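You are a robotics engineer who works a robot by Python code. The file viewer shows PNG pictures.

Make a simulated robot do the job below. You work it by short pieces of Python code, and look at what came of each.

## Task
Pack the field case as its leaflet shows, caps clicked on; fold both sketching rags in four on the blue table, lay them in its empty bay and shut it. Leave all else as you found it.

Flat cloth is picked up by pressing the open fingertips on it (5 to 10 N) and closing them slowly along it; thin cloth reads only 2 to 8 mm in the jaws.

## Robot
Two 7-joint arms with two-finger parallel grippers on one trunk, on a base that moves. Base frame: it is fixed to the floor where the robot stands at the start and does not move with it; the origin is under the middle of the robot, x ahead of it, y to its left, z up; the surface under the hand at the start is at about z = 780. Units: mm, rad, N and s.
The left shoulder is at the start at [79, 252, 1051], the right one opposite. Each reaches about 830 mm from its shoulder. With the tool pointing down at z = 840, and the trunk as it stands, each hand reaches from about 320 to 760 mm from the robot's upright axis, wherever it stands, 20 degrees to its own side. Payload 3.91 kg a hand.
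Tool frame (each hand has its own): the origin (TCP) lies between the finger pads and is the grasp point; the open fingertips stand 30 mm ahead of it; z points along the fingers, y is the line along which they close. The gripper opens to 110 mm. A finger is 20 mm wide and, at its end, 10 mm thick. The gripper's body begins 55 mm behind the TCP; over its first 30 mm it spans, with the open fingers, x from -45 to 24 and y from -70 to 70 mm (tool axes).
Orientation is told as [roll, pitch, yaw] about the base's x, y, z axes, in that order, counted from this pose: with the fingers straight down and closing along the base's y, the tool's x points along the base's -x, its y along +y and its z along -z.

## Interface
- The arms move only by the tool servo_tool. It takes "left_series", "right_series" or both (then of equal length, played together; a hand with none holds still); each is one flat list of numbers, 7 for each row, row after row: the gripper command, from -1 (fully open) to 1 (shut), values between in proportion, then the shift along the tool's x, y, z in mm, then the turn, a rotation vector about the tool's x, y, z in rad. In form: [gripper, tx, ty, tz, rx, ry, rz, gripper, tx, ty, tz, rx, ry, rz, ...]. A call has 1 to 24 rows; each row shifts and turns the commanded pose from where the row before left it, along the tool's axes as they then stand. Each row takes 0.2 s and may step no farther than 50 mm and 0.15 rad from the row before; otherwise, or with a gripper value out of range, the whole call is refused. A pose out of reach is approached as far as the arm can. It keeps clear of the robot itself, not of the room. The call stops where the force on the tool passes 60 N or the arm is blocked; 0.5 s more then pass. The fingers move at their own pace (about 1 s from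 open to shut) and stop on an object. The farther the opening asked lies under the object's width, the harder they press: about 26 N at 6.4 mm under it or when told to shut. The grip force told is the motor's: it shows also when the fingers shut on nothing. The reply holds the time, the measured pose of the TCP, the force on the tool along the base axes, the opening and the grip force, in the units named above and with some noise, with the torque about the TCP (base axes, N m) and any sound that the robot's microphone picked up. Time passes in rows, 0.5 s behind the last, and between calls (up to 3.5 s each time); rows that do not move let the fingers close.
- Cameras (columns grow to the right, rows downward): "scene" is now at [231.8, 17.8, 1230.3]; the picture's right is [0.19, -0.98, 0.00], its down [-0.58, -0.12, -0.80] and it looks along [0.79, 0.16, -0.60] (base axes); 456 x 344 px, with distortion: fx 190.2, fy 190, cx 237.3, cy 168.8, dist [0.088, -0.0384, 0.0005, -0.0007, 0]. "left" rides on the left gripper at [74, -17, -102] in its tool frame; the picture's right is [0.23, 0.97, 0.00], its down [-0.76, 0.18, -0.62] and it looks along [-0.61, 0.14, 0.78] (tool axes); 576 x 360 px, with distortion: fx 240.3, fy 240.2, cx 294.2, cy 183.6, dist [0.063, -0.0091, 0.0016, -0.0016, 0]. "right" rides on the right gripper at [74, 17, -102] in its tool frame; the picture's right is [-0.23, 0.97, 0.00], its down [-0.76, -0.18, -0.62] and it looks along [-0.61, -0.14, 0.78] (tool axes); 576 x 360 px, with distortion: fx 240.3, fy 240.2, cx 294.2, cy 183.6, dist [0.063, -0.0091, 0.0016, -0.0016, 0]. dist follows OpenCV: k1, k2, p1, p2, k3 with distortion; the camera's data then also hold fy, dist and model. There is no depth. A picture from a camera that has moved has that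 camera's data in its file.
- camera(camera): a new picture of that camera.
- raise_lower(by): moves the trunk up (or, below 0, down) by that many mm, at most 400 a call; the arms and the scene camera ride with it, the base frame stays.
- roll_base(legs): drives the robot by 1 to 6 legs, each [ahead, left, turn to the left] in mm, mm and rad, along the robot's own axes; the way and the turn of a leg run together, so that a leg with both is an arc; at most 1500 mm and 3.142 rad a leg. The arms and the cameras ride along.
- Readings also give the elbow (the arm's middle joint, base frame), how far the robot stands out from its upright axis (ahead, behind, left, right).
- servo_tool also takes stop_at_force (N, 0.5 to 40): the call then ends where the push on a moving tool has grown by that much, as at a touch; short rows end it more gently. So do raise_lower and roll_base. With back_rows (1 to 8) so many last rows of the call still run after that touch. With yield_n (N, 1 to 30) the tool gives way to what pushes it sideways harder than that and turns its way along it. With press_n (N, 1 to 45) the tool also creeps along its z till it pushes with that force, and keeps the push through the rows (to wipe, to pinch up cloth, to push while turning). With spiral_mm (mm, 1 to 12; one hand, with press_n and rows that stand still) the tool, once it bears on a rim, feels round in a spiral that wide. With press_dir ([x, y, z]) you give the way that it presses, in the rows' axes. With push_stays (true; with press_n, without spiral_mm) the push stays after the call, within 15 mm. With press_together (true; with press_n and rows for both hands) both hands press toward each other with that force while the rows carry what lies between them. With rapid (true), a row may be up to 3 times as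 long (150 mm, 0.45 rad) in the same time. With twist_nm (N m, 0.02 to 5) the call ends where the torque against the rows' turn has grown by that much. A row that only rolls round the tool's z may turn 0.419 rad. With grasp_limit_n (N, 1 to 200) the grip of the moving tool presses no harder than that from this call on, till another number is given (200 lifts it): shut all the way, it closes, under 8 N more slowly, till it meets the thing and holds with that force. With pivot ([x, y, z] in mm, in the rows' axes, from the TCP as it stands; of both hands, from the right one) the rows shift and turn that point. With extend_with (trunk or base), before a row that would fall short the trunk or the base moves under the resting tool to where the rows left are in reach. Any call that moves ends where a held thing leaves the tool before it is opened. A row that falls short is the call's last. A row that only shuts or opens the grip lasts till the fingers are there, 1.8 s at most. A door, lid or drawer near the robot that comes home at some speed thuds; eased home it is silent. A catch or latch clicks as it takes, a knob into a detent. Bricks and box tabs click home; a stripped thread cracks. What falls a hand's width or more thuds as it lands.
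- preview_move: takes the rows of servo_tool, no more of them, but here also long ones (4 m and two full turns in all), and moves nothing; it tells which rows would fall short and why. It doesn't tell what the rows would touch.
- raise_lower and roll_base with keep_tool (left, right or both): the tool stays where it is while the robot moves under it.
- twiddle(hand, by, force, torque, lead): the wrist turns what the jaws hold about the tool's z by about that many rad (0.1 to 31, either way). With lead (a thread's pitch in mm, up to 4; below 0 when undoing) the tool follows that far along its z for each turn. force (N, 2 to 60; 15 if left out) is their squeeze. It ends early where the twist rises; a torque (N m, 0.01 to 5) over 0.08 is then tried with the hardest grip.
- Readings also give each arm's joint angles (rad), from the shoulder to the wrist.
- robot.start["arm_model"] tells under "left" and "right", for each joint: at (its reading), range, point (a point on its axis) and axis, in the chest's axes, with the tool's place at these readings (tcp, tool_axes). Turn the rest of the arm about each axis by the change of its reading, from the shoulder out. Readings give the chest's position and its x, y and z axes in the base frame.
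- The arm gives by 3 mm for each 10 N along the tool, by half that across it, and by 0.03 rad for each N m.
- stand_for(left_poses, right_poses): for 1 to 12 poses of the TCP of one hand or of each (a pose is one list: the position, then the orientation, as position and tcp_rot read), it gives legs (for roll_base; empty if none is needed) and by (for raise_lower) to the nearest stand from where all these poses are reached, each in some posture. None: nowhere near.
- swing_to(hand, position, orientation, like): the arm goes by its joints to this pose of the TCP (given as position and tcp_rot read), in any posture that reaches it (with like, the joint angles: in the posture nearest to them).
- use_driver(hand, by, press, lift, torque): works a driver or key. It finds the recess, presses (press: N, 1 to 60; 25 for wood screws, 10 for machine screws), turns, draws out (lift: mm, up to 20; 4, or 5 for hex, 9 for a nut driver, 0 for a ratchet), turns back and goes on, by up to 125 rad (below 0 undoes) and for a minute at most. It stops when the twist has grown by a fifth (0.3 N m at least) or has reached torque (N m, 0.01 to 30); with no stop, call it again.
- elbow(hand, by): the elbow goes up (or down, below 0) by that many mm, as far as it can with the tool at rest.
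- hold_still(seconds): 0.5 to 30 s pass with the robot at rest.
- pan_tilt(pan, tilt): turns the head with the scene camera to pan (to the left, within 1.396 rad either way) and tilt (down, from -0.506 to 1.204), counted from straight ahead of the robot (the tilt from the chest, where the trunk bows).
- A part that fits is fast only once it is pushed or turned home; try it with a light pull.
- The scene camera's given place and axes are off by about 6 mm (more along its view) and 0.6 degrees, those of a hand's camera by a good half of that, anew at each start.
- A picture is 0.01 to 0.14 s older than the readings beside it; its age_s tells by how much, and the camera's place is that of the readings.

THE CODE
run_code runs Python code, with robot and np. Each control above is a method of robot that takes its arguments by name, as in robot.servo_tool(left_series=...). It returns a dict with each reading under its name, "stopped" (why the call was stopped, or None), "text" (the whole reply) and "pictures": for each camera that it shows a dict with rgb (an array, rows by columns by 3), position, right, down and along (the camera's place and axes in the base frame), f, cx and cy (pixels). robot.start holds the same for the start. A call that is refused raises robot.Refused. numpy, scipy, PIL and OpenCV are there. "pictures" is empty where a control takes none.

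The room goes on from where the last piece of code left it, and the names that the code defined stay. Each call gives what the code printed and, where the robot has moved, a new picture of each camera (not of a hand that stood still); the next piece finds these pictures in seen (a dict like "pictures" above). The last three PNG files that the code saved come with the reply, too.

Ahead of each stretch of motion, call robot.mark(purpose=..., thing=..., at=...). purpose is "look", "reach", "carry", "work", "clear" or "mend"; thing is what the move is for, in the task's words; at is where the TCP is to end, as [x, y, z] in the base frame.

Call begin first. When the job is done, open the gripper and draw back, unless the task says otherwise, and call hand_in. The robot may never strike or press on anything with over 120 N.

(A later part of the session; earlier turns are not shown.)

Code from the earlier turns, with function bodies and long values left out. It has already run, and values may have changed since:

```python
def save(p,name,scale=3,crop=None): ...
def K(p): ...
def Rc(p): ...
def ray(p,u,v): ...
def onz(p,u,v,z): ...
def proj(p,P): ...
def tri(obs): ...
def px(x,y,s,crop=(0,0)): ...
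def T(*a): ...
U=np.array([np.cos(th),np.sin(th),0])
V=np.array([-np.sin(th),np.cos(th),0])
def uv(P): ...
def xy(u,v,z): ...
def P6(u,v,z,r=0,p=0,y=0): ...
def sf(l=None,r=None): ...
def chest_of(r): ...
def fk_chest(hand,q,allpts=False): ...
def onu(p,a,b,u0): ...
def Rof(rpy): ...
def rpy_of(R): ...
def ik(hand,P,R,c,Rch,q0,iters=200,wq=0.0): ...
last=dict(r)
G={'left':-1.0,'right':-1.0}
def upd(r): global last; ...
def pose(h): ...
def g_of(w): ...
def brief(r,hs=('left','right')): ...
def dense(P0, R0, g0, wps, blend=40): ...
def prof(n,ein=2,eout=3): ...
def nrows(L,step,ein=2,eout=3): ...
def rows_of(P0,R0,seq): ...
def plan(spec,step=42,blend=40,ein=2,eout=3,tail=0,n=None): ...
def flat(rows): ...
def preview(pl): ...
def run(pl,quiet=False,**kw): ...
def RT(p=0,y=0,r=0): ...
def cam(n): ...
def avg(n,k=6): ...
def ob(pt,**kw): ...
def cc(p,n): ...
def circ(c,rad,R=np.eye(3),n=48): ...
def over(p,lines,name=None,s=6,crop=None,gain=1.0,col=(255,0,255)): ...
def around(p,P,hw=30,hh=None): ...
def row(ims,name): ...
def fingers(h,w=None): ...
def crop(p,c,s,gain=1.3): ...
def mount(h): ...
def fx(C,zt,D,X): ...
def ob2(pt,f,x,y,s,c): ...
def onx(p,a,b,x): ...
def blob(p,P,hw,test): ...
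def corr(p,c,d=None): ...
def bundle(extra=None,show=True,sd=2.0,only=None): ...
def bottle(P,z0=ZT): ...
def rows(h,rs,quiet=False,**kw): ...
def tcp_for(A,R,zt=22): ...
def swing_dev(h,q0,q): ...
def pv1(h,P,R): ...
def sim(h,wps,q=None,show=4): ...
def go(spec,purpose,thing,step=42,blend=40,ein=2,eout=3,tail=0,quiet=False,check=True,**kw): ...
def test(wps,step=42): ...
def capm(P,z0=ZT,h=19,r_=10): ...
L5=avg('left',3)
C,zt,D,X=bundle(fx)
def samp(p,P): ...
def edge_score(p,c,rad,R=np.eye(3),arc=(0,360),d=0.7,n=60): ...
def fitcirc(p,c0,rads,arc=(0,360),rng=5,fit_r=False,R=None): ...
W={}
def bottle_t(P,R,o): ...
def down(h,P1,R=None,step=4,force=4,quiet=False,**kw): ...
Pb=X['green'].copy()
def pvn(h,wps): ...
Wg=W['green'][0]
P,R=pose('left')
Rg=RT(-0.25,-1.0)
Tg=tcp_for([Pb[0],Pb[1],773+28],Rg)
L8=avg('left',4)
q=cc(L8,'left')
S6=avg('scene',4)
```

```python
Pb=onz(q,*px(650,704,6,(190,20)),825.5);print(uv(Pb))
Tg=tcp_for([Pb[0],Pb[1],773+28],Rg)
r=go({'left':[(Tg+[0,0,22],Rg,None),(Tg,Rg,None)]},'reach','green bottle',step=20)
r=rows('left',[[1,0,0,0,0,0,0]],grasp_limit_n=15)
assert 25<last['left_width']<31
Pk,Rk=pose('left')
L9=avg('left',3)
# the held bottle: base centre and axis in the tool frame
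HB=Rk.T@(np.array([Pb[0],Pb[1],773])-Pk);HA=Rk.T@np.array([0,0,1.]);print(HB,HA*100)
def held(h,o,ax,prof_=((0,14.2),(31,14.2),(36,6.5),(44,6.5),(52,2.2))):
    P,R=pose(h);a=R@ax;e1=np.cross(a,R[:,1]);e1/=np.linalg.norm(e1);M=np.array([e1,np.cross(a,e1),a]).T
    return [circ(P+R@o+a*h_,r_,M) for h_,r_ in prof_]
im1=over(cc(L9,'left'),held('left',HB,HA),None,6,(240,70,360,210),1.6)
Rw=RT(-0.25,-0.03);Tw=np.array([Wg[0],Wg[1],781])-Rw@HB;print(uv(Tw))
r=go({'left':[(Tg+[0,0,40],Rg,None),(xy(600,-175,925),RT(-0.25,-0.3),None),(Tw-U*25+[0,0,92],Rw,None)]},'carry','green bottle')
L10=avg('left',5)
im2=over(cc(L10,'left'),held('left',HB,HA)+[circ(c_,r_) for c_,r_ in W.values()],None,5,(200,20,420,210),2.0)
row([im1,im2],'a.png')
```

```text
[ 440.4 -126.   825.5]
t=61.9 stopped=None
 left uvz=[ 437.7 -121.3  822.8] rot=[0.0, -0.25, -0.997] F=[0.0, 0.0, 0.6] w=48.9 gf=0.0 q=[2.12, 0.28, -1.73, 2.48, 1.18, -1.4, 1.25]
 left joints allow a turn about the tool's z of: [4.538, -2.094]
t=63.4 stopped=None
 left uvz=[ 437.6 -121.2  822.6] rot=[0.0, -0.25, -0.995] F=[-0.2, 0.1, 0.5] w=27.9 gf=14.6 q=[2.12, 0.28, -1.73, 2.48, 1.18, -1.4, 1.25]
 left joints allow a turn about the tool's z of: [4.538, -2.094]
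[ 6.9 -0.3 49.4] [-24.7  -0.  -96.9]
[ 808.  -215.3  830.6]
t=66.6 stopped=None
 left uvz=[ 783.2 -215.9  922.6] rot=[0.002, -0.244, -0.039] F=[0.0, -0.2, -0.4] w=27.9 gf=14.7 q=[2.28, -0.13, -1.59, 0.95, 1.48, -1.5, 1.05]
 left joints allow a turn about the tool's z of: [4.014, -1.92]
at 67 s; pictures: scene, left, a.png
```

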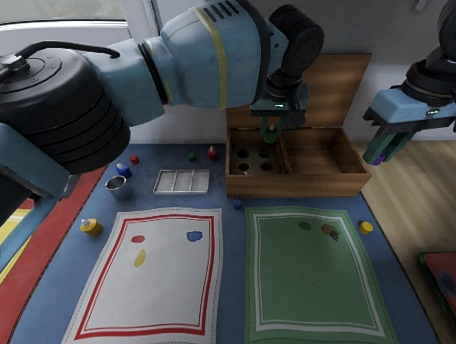

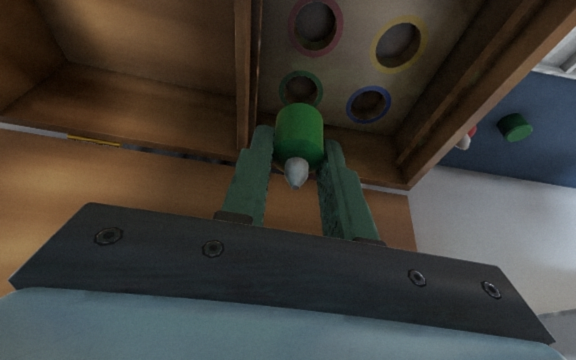

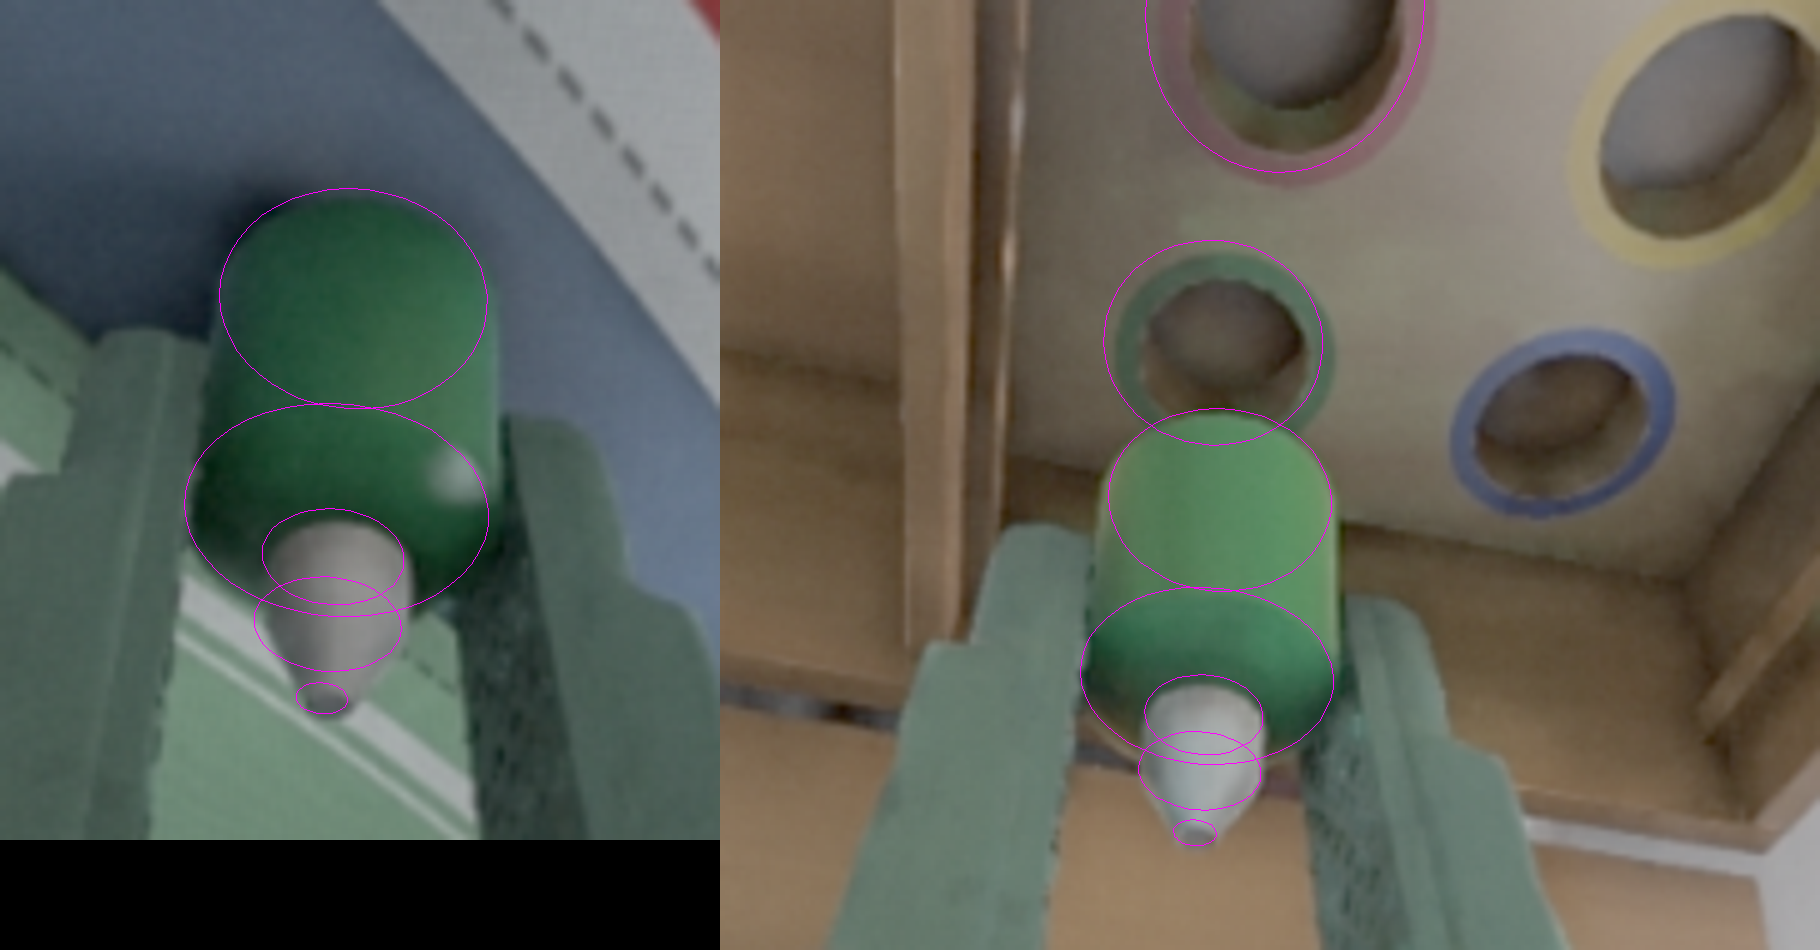

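```python
def fitw(p,h,guess,arcs={},rad=20.1):
    q=cc(p,h);o={}
    for n,c0 in guess.items():
        c_,_,sc=fitcirc(q,c0,[rad,15.0] ,arcs.get(n,(0,360)),4);o[n]=c_;print(n,uv(c_),round(sc,2))
    return o
WL=fitw(L10,'left',dict(red=W['red'][0],green=W['green'][0],yellow=xy(762,-150,797),blue=xy(815,-150,797)),dict(green=(60,300)))
HB=HB+[-0.6,0.5,0]
def over_well(Wc,R,o,zbase): return np.array([Wc[0],Wc[1],zbase])-R@o
Ta=over_well(WL['green'],Rw,HB,810)
r=go({'left':[(Ta+[0,0,25]-U*3,Rw,None),(Ta,Rw,None)]},'carry','green bottle',step=22)
L11=avg('left',5)
W2=fitw(L11,'left',{k:WL[k] for k in('red','green','blue','yellow')},dict(green=(100,260),red=(-90,90),yellow=(-90,90)))
over(cc(L11,'left'),held('left',HB,HA)[:1]+[circ(c_,20.1) for c_ in WL.values()],'a.png',5,(200,0,440,210),2.2)
```

```text
red [ 763.  -213.5  797. ] 1.35
green [ 815.1 -213.3  797. ] 1.58
yellow [ 762.7 -149.1  797. ] 1.34
blue [ 815.  -148.9  797. ] 1.59
t=68.1 stopped=None
 left uvz=[ 808.6 -214.2  858.8] rot=[-0.004, -0.255, -0.021] F=[0.1, 0.3, 0.1] w=27.9 gf=14.9 q=[2.16, -0.18, -1.62, 0.81, 1.4, -1.4, 0.99]
 left joints allow a turn about the tool's z of: [3.84, -2.094]
red [ 762.3 -213.   797. ] 1.49
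green [ 813.8 -213.   797. ] 1.74
blue [ 814.  -148.4  797. ] 1.69
yellow [ 762.4 -148.7  797. ] 1.56
at 68 s; pictures: scene, left, a.png
```

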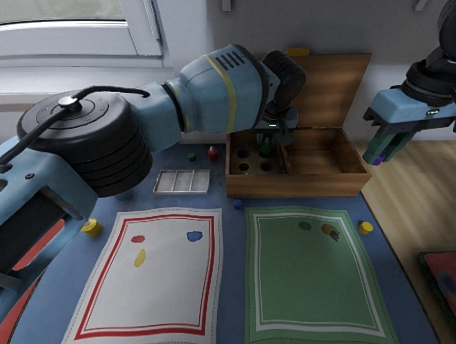

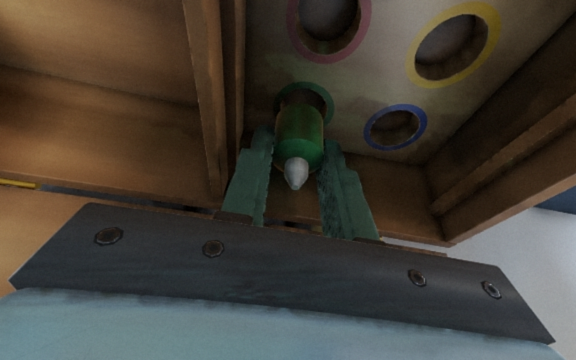

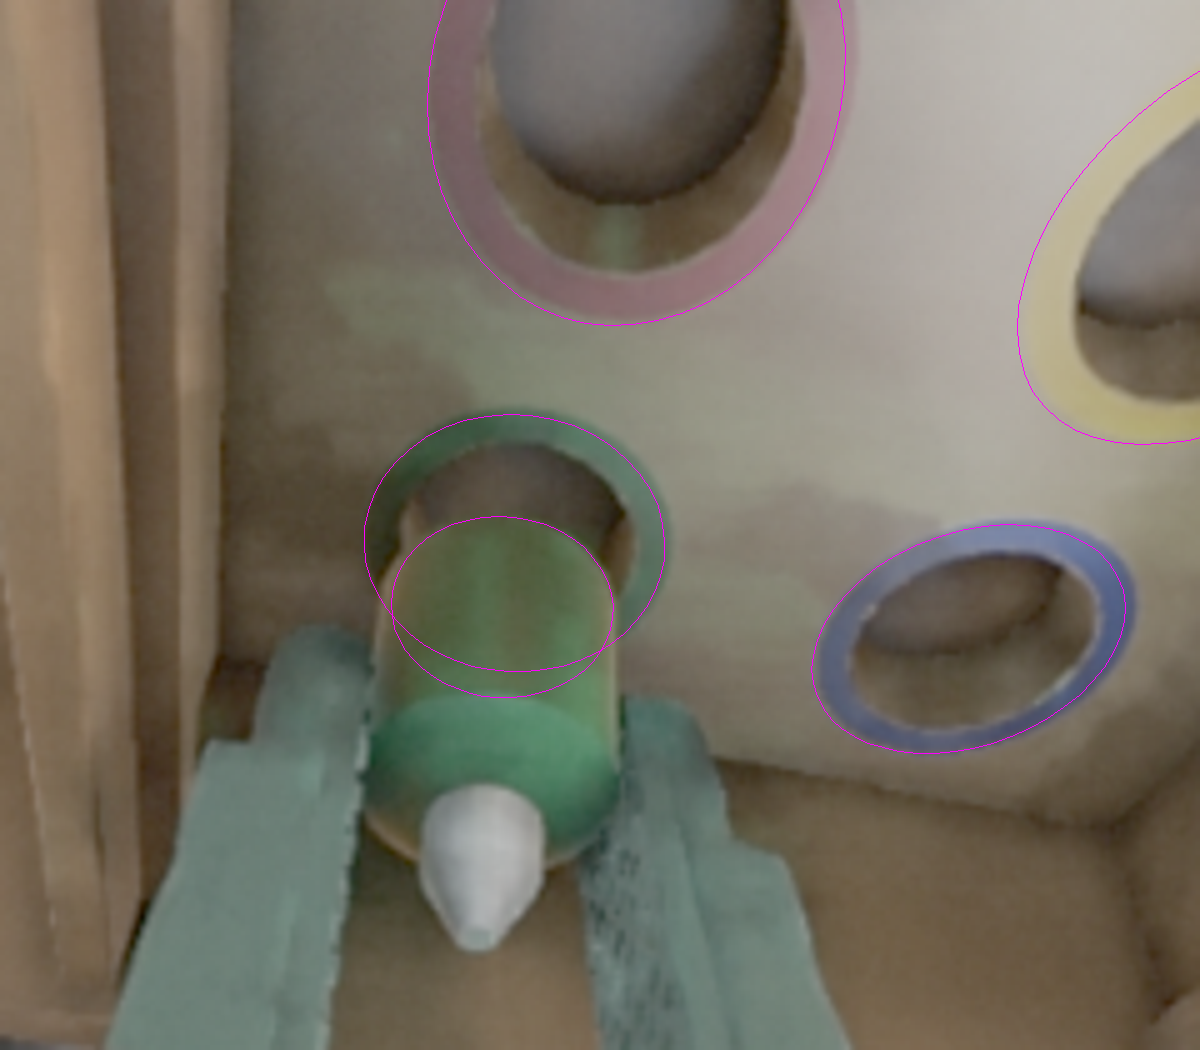

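```python
Tb=over_well(W2['green']+U*0.3,Rw,HB,774)
robot.mark(purpose="carry", thing="green bottle", at=list(Tb+[0,0,7]))
r=down('left',Tb,Rw);P,R=pose('left');print('base z',(P+R@HB)[2])
```

```text
t=70.4 stopped=stopped in row 9 (left hand): the force on the tool changed by as much as was asked; the commanded pose now lies on the row's line, as far along as the tool got
 left uvz=[ 808.8 -212.8  831.1] rot=[0.0, -0.257, -0.035] F=[0.3, 0.4, 0.7] w=27.7 gf=14.9 q=[2.11, -0.18, -1.63, 0.8, 1.37, -1.36, 0.98]
 left joints allow a turn about the tool's z of: [3.84, -2.094] | stopped in row 9 (left hand): the force on the tool changed by as much as was asked; the commanded pose now lies on the row's line, as far along as the tool got
base z 781.6924422100018
at 70 s; pictures: scene, left
```

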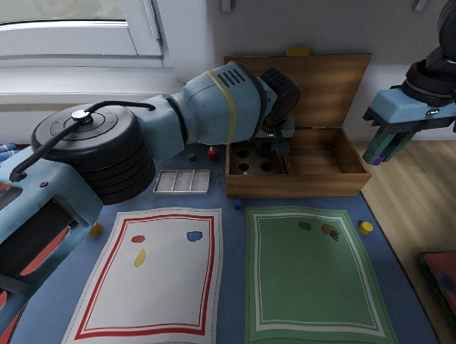

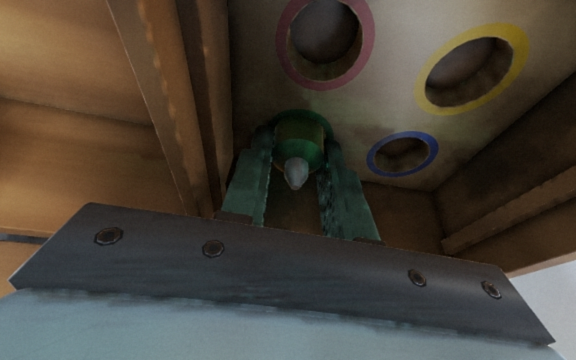

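```python
def release(h,thing,w):
    robot.mark(purpose="clear", thing=thing, at=[float(a) for a in pose(h)[0]+[0,0,70]])
    return rows(h,[[g_of(w),0,0,0,0,0,0]],quiet=True)
release('left','green bottle',35)
P,R=pose('left');Pb=X['blue'].copy();Rg=RT(-0.25,0);Tg=tcp_for([Pb[0],Pb[1],773+28],Rg)
r=go({'left':[(P+[0,0,80]-U*12,None,None),(xy(755,110,905),Rg,g_of(48)),(Tg+[0,0,42],Rg,None)]},'reach','blue bottle')
L12=avg('left',4);q=cc(L12,'left')
over(q,bottle(Pb,773),'a.png',6,(190,20,400,200),1.5)
```

```text
t=74.4 stopped=None
 left uvz=[748.7 179.7 864.2] rot=[-0.002, -0.25, -0.004] F=[0.1, 0.1, 0.1] w=46.8 gf=0.0 q=[2.16, 0.96, -1.59, 1.73, 1.4, -1.38, 0.79]
 left joints allow a turn about the tool's z of: [3.665, -2.269]
at 74 s; pictures: scene, left, a.png
```

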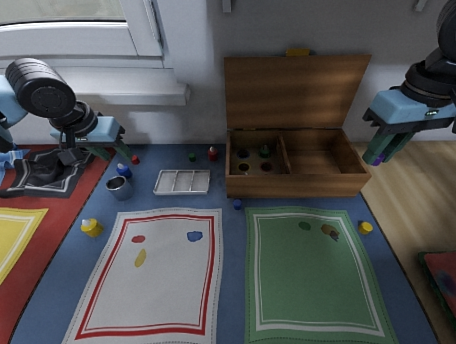

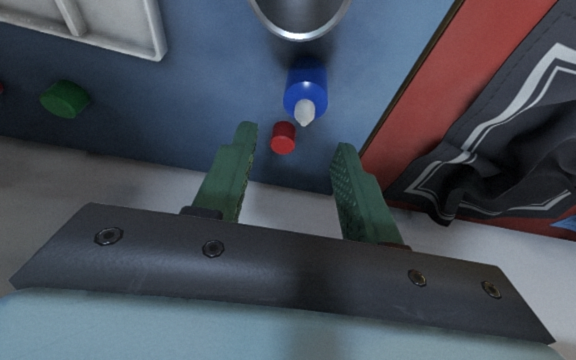

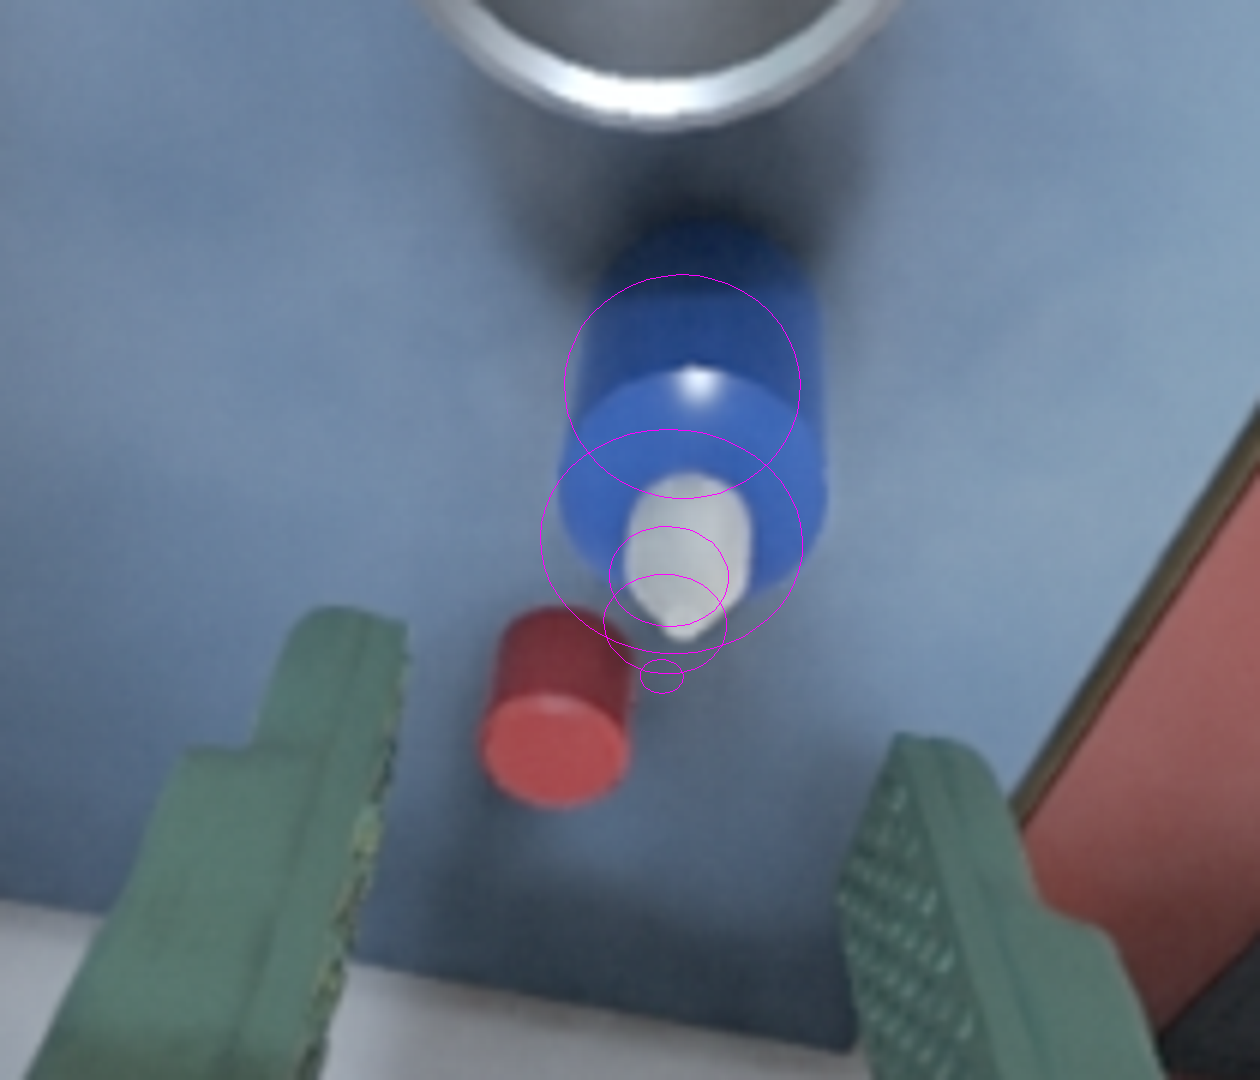

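```python
Pb=onz(q,*px(681,628,6,(190,20)),825.5);print(uv(Pb))
RC=onz(q,*px(555,750,6,(190,20)),792);print('red cap',uv(RC))
def pick_bottle(name,Pb,Rg):
    global HB,HA
    Tg=tcp_for([Pb[0],Pb[1],773+28],Rg)
    go({'left':[(Tg+[0,0,22],Rg,None),(Tg,Rg,None)]},'reach',name+' bottle',step=20,quiet=True)
    rows('left',[[1,0,0,0,0,0,0]],grasp_limit_n=15)
    assert 25<last['left_width']<31
    Pk,Rk=pose('left');HA=Rk.T@np.array([0,0,1.])
    Lx=avg('left',3);qq=cc(Lx,'left')
    HB=Rk.T@(np.array([Pb[0],Pb[1],773])-Pk);print('HB',HB);HB[1]=0.2
    return Pk,over(qq,held('left',HB,HA),None,6,(240,70,360,210),1.6)
Pk,im1=pick_bottle('blue',Pb,Rg)
Rw=RT(-0.25,0);Ta=over_well(W2['blue']-V*1.0,Rw,HB,812)
r=go({'left':[(Pk+[0,0,55],None,None),(xy(770,-40,925),Rw,None),(Ta+[0,0,62]-U*14,Rw,None),(Ta,Rw,None)]},'carry','blue bottle',blend=25)
L13=avg('left',5)
W3=fitw(L13,'left',{k:W2[k] for k in('red','blue','yellow')},dict(blue=(100,260),red=(-90,90),yellow=(-90,90)))
im2=over(cc(L13,'left'),held('left',HB,HA)+[circ(c_,20.1) for c_ in W3.values()],None,4,(150,0,400,210),2.2);row([im1,im2],'a.png')
```

```text
[747.1 180.4 825.5]
red cap [798.8 174.  792. ]
t=76.9 stopped=None
 left uvz=[741.4 180.2 822.9] rot=[0.009, -0.251, 0.001] F=[0.3, 0.5, 0.7] w=27.7 gf=15.1 q=[2.08, 0.97, -1.61, 1.76, 1.33, -1.32, 0.83]
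 left joints allow a turn about the tool's z of: [3.84, -2.094]
HB [ 6.8 -0.3 49.8]
t=80.3 stopped=None
 left uvz=[ 808.6 -149.1  863.9] rot=[-0.007, -0.257, 0.001] F=[-0.1, 0.3, -0.1] w=27.7 gf=15.3 q=[2.17, 0.04, -1.61, 1.08, 1.38, -1.42, 1.06]
 left joints allow a turn about the tool's z of: [4.014, -1.92]
red [ 761.  -213.8  797. ] 1.18
blue [ 812.7 -149.   797. ] 2.15
yellow [ 761.2 -149.4  797. ] 1.45
at 80 s; pictures: scene, left, a.png
```

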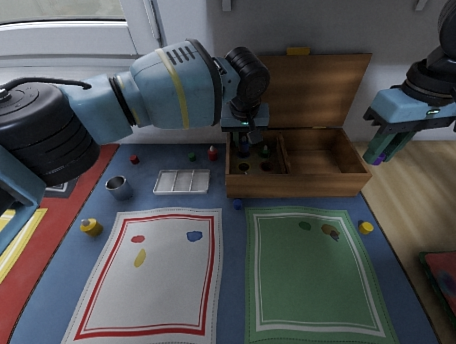

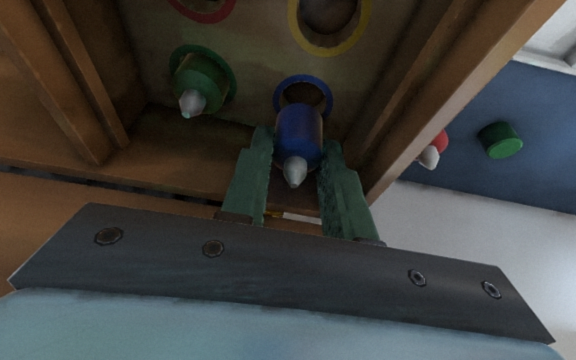

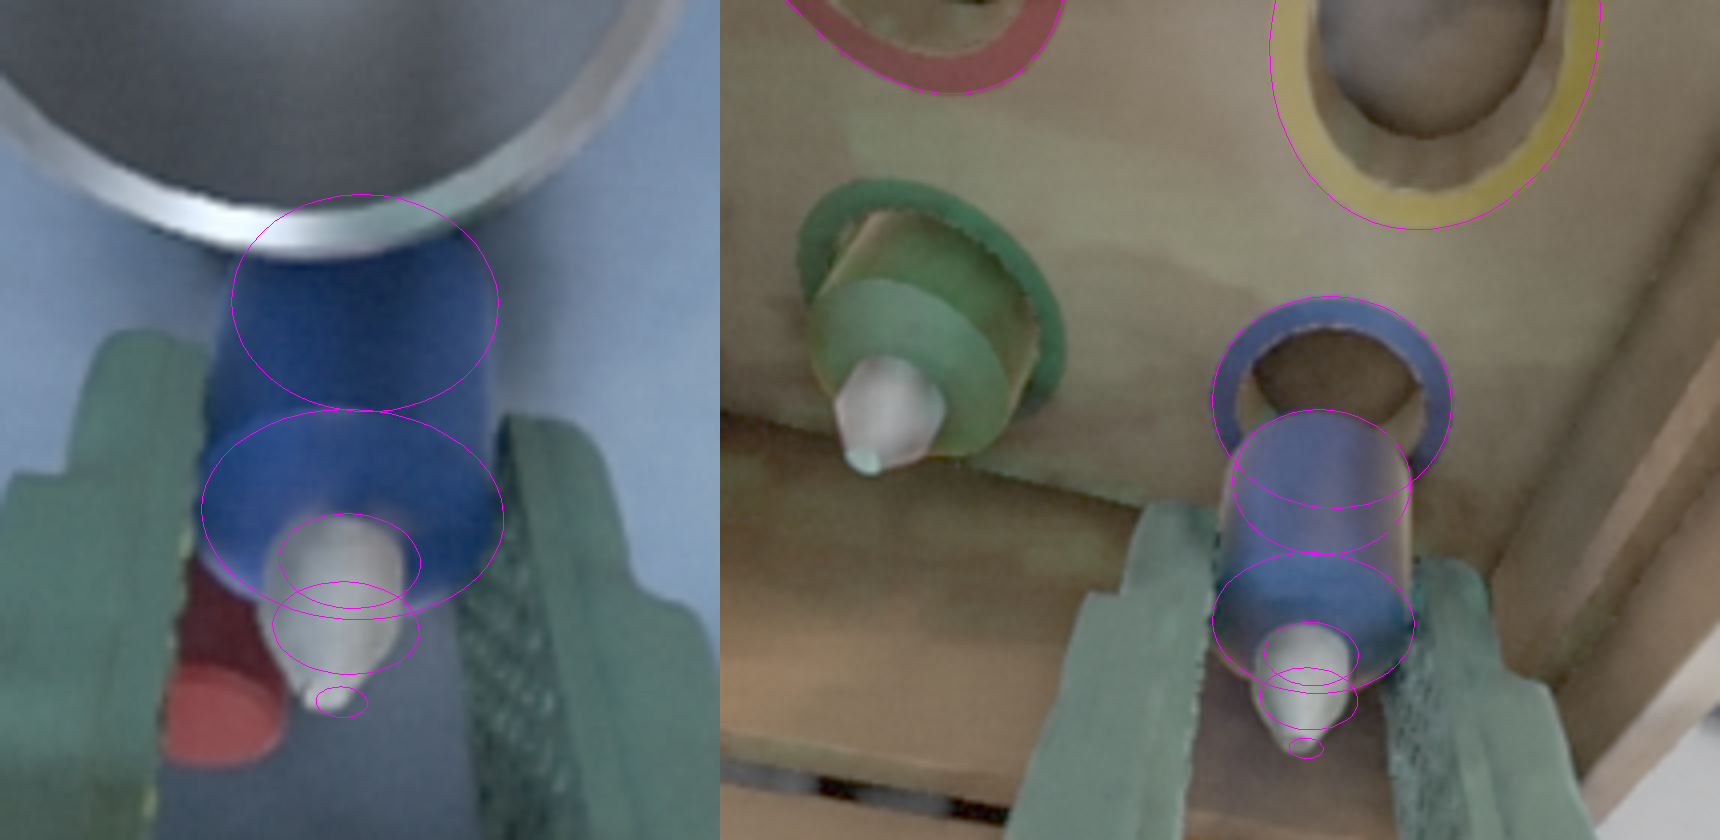

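```python
HB[1]=-0.4
def set_bottle(name,Wc,Rw):
    Tb=over_well(Wc,Rw,HB,774)
    robot.mark(purpose="carry", thing=name+" bottle", at=list(Tb+[0,0,7]))
    P,R=pose('left');m=np.array([Tb[0],Tb[1],P[2]-7])
    seq=[(P+(m-P)*.5,Rw,G['left']),(m,Rw,G['left'])];n=int(np.ceil((m[2]-Tb[2])/4))
    seq+=[(m+(Tb-m)*(i+1)/n,Rw,G['left']) for i in range(n)]
    r=rows('left',rows_of(P,R,seq),stop_at_force=4);P,R=pose('left');z=(P+R@HB)[2];print('base z',z);return z
z=set_bottle('blue',W3['blue']+U*0.4,Rw)
assert z<786
release('left','blue bottle',35)
P,R=pose('left');Pb=xy(812,-59,825);Rg=RT(-0.25,0);Tg=tcp_for([Pb[0],Pb[1],773+28],Rg)
r=go({'left':[(P+[0,0,76]-U*12,None,None),(Tg+[0,0,85]-U*12,Rg,g_of(44)),(Tg+[0,0,45],Rg,None)]},'reach','red bottle',blend=22,step=30)
L14=avg('left',4);q=cc(L14,'left')
over(q,bottle(Pb,773),'a.png',6,(190,20,400,200),1.5)
```

```text
t=83.0 stopped=stopped in row 11 (left hand): the force on the tool changed by as much as was asked; the commanded pose now lies on the row's line, as far along as the tool got
 left uvz=[ 807.3 -148.3  830.7] rot=[0.003, -0.248, -0.002] F=[0.0, -0.2, 0.6] w=27.9 gf=15.2 q=[2.11, 0.04, -1.62, 1.07, 1.35, -1.39, 1.06]
 left joints allow a turn about the tool's z of: [4.014, -1.92] | stopped in row 11 (left hand): the force on the tool changed by as much as was asked; the commanded pose now lies on the row's line, as far along as the tool got
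base z 780.7824907779025
t=85.9 stopped=None
 left uvz=[805.7 -59.7 867.5] rot=[-0.002, -0.251, 0.007] F=[-0.4, 0.3, 0.2] w=44.5 gf=0.1 q=[2.17, 0.3, -1.59, 1.32, 1.38, -1.43, 1.04]
 left joints allow a turn about the tool's z of: [4.014, -1.92]
at 86 s; pictures: scene, left, a.png
```

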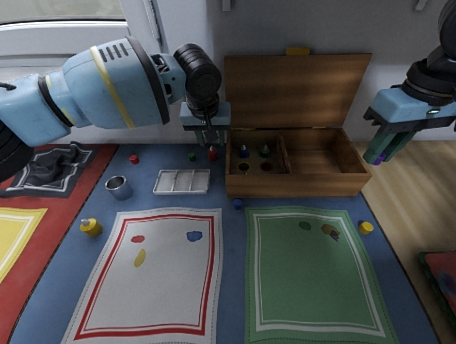

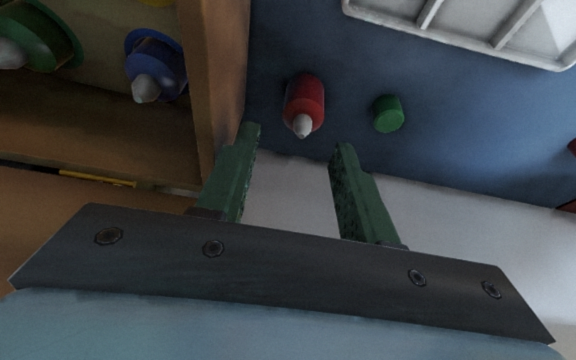

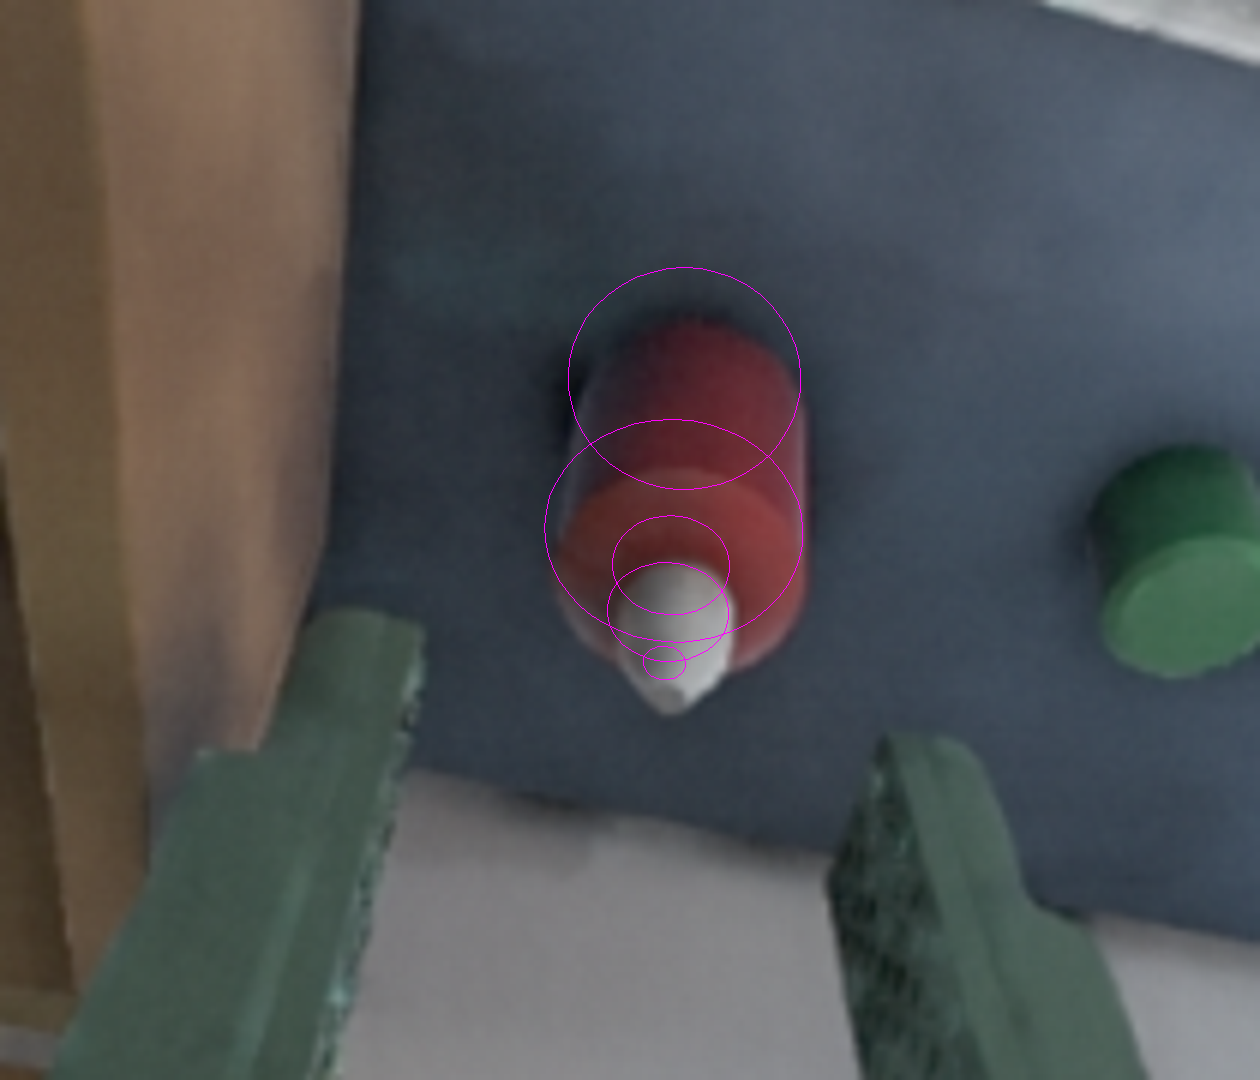

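```python
Pb=onz(q,*px(671,699,6,(190,20)),825.5);print(uv(Pb))
GC=onz(q,*px(1188,606,6,(190,20)),792);print('green cap',uv(GC))
Pk,im1=pick_bottle('red',Pb,Rg);HB[1]=-0.2
Ta=over_well(W3['red']+U*0.5,Rw,HB,812)
r=go({'left':[(Pk+[0,0,105]-U*25,None,None),(Ta+[0,0,65],Rw,None),(Ta,Rw,None)]},'carry','red bottle',blend=22,step=35)
L15=avg('left',5)
W4=fitw(L15,'left',{k:W3[k] for k in('red','yellow')},dict(red=(100,260)))
im2=over(cc(L15,'left'),held('left',HB,HA)+[circ(c_,20.1) for c_ in W4.values()],None,4,(200,0,450,210),2.2);row([im1,im2],'a.png')
```

```text
[816.1 -57.2 825.5]
green cap [812.9   6.6 792. ]
t=88.4 stopped=None
 left uvz=[810.9 -57.2 821.9] rot=[0.0, -0.251, -0.004] F=[0.3, 0.4, 0.0] w=27.7 gf=15.2 q=[2.09, 0.29, -1.61, 1.29, 1.32, -1.37, 1.02]
 left joints allow a turn about the tool's z of: [4.014, -2.793]
HB [ 7.1  0.  48.7]
t=91.2 stopped=None
 left uvz=[ 756.3 -213.4  860.6] rot=[0.0, -0.246, 0.0] F=[0.2, -0.1, -0.1] w=27.7 gf=15.8 q=[2.15, -0.07, -1.59, 1.14, 1.35, -1.47, 1.23]
 left joints allow a turn about the tool's z of: [4.189, -1.745]
red [ 762.  -214.2  797. ] 1.74
yellow [ 762.3 -149.6  797. ] 1.5
at 91 s; pictures: scene, left, a.png
```

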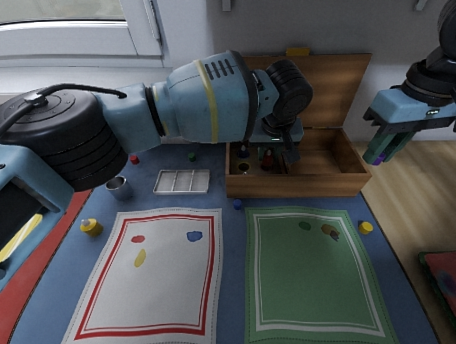

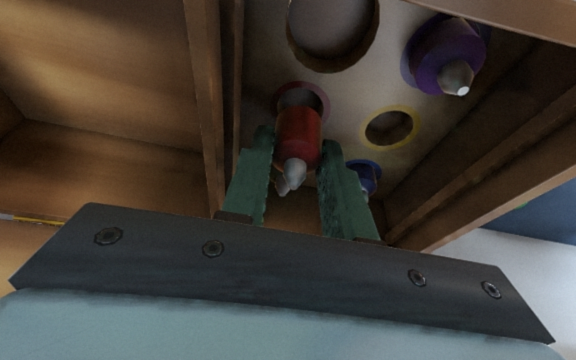

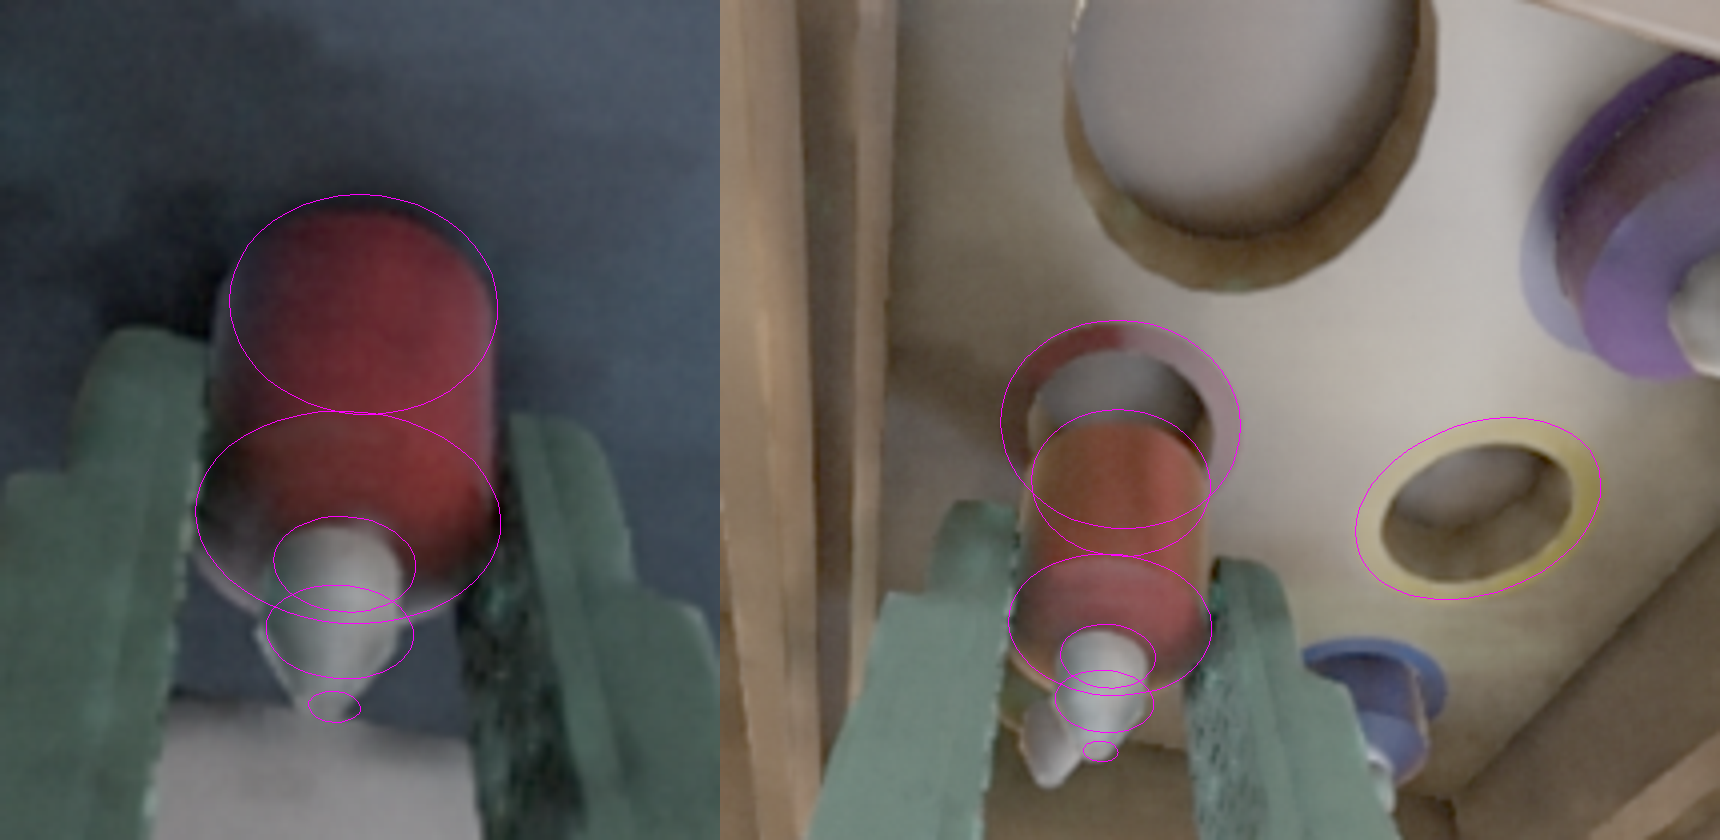

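```python
HB=HB+[-1.2,-0.5,-0.5]
z=set_bottle('red',W4['red']+U*0.2,Rw)
assert z<786
release('left','red bottle',35)
P,R=pose('left');Pb=onz(cc(L5,'left'),*px(1010,202,2.5),825.5);print(uv(Pb));Rg=RT(-0.1,0);Tg=tcp_for([Pb[0],Pb[1],773+28],Rg)
r=go({'left':[(P+[0,0,80]-U*8,None,None),(xy(610,130,905),Rg,g_of(48)),(Tg+[0,0,42],Rg,None)]},'reach','yellow bottle')
L16=avg('left',4);q=cc(L16,'left');S7=avg('scene',4)
row([over(q,bottle(Pb,773),None,5,(220,20,380,200),1.5),crop(S7,(200,110,310,210),8,1.8)],'a.png')
```

```text
t=93.7 stopped=stopped in row 10 (left hand): the force on the tool changed by as much as was asked; the commanded pose now lies on the row's line, as far along as the tool got
 left uvz=[ 756.1 -213.4  831. ] rot=[0.0, -0.246, -0.002] F=[0.2, 0.0, 1.1] w=27.7 gf=15.2 q=[2.12, -0.07, -1.64, 1.14, 1.34, -1.42, 1.24]
 left joints allow a turn about the tool's z of: [4.189, -1.745] | stopped in row 10 (left hand): the force on the tool changed by as much as was asked; the commanded pose now lies on the row's line, as far along as the tool got
base z 782.8517720038382
[586.  182.7 825.5]
t=97.7 stopped=None
 left uvz=[583.1 182.8 865.7] rot=[-0.003, -0.098, 0.001] F=[0.4, -0.1, 0.3] w=46.8 gf=0.0 q=[2.13, 1.26, -1.54, 2.27, 1.5, -1.53, 1.01]
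 left joints allow a turn about the tool's z of: [4.014, -1.92]
at 98 s; pictures: scene, left, a.png
```

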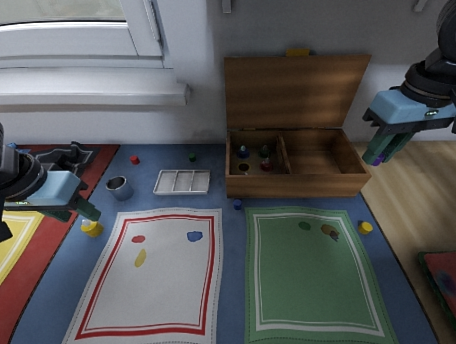

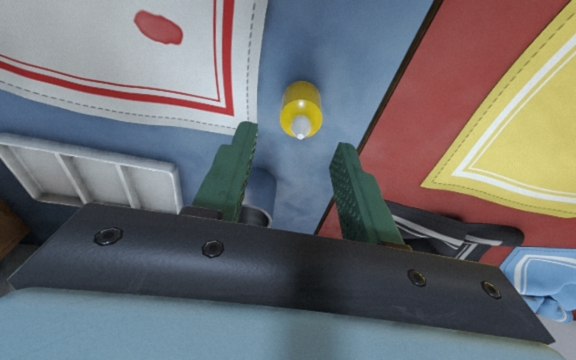

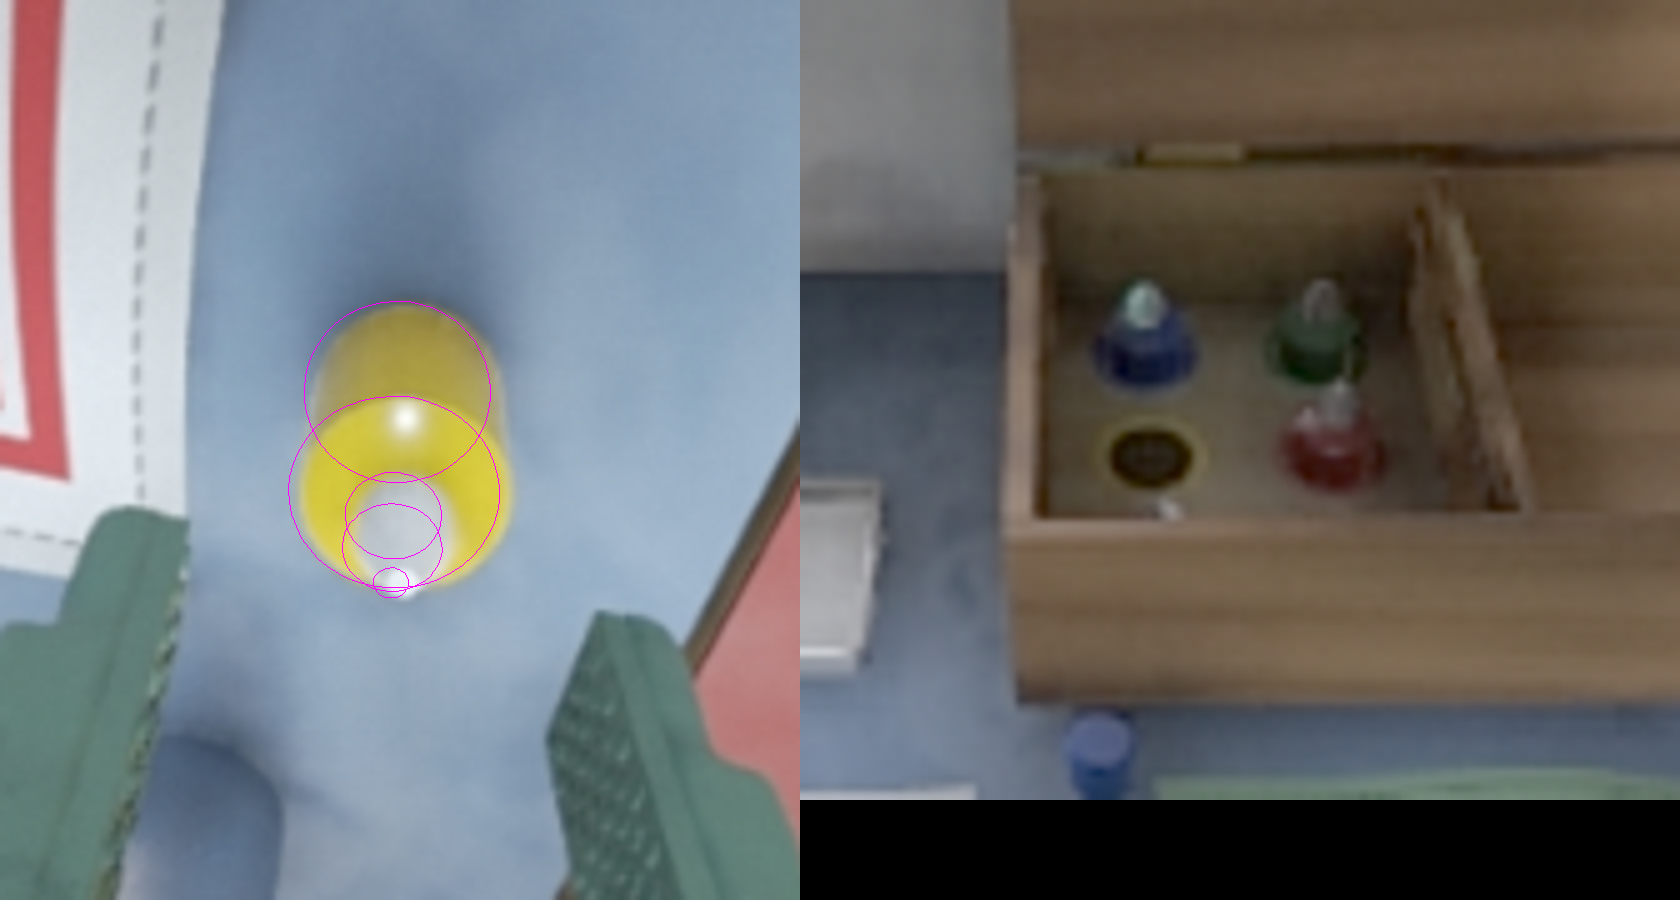

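```python
Pb=onz(q,*px(402,584,5,(220,20)),825.5);print(uv(Pb))
Pk,im1=pick_bottle('yellow',Pb,Rg);HB[1]=-0.5
Rw=RT(-0.1,0);Ta=over_well(W4['yellow']-V*0.6,Rw,HB,812)
r=go({'left':[(Pk+[0,0,60],None,None),(xy(700,-60,928),Rw,None),(Ta+[0,0,62],Rw,None),(Ta,Rw,None)]},'carry','yellow bottle',blend=25)
L17=avg('left',5)
W5=fitw(L17,'left',{k:W4[k] for k in('yellow',)},dict(yellow=(110,250)))
im2=over(cc(L17,'left'),held('left',HB,HA)+[circ(c_,20.1) for c_ in W5.values()],None,4,(160,0,410,210),2.2);row([im1,im2],'a.png')
```

```text
[585.5 184.  825.5]
t=100.0 stopped=None
 left uvz=[583.3 183.9 822.7] rot=[0.007, -0.096, 0.0] F=[0.3, 0.2, 0.3] w=27.7 gf=15.8 q=[2.04, 1.26, -1.58, 2.26, 1.39, -1.46, 1.01]
 left joints allow a turn about the tool's z of: [4.014, -1.92]
HB [ 2.6 -0.3 49.7]
t=103.4 stopped=None
 left uvz=[ 760.9 -150.1  863. ] rot=[0.0, -0.098, 0.001] F=[0.4, 0.3, -0.1] w=27.7 gf=15.1 q=[2.16, 0.08, -1.58, 1.18, 1.5, -1.53, 1.12]
 left joints allow a turn about the tool's z of: [4.014, -1.92]
yellow [ 759.7 -150.1  797. ] 2.03
at 103 s; pictures: scene, left, a.png
```

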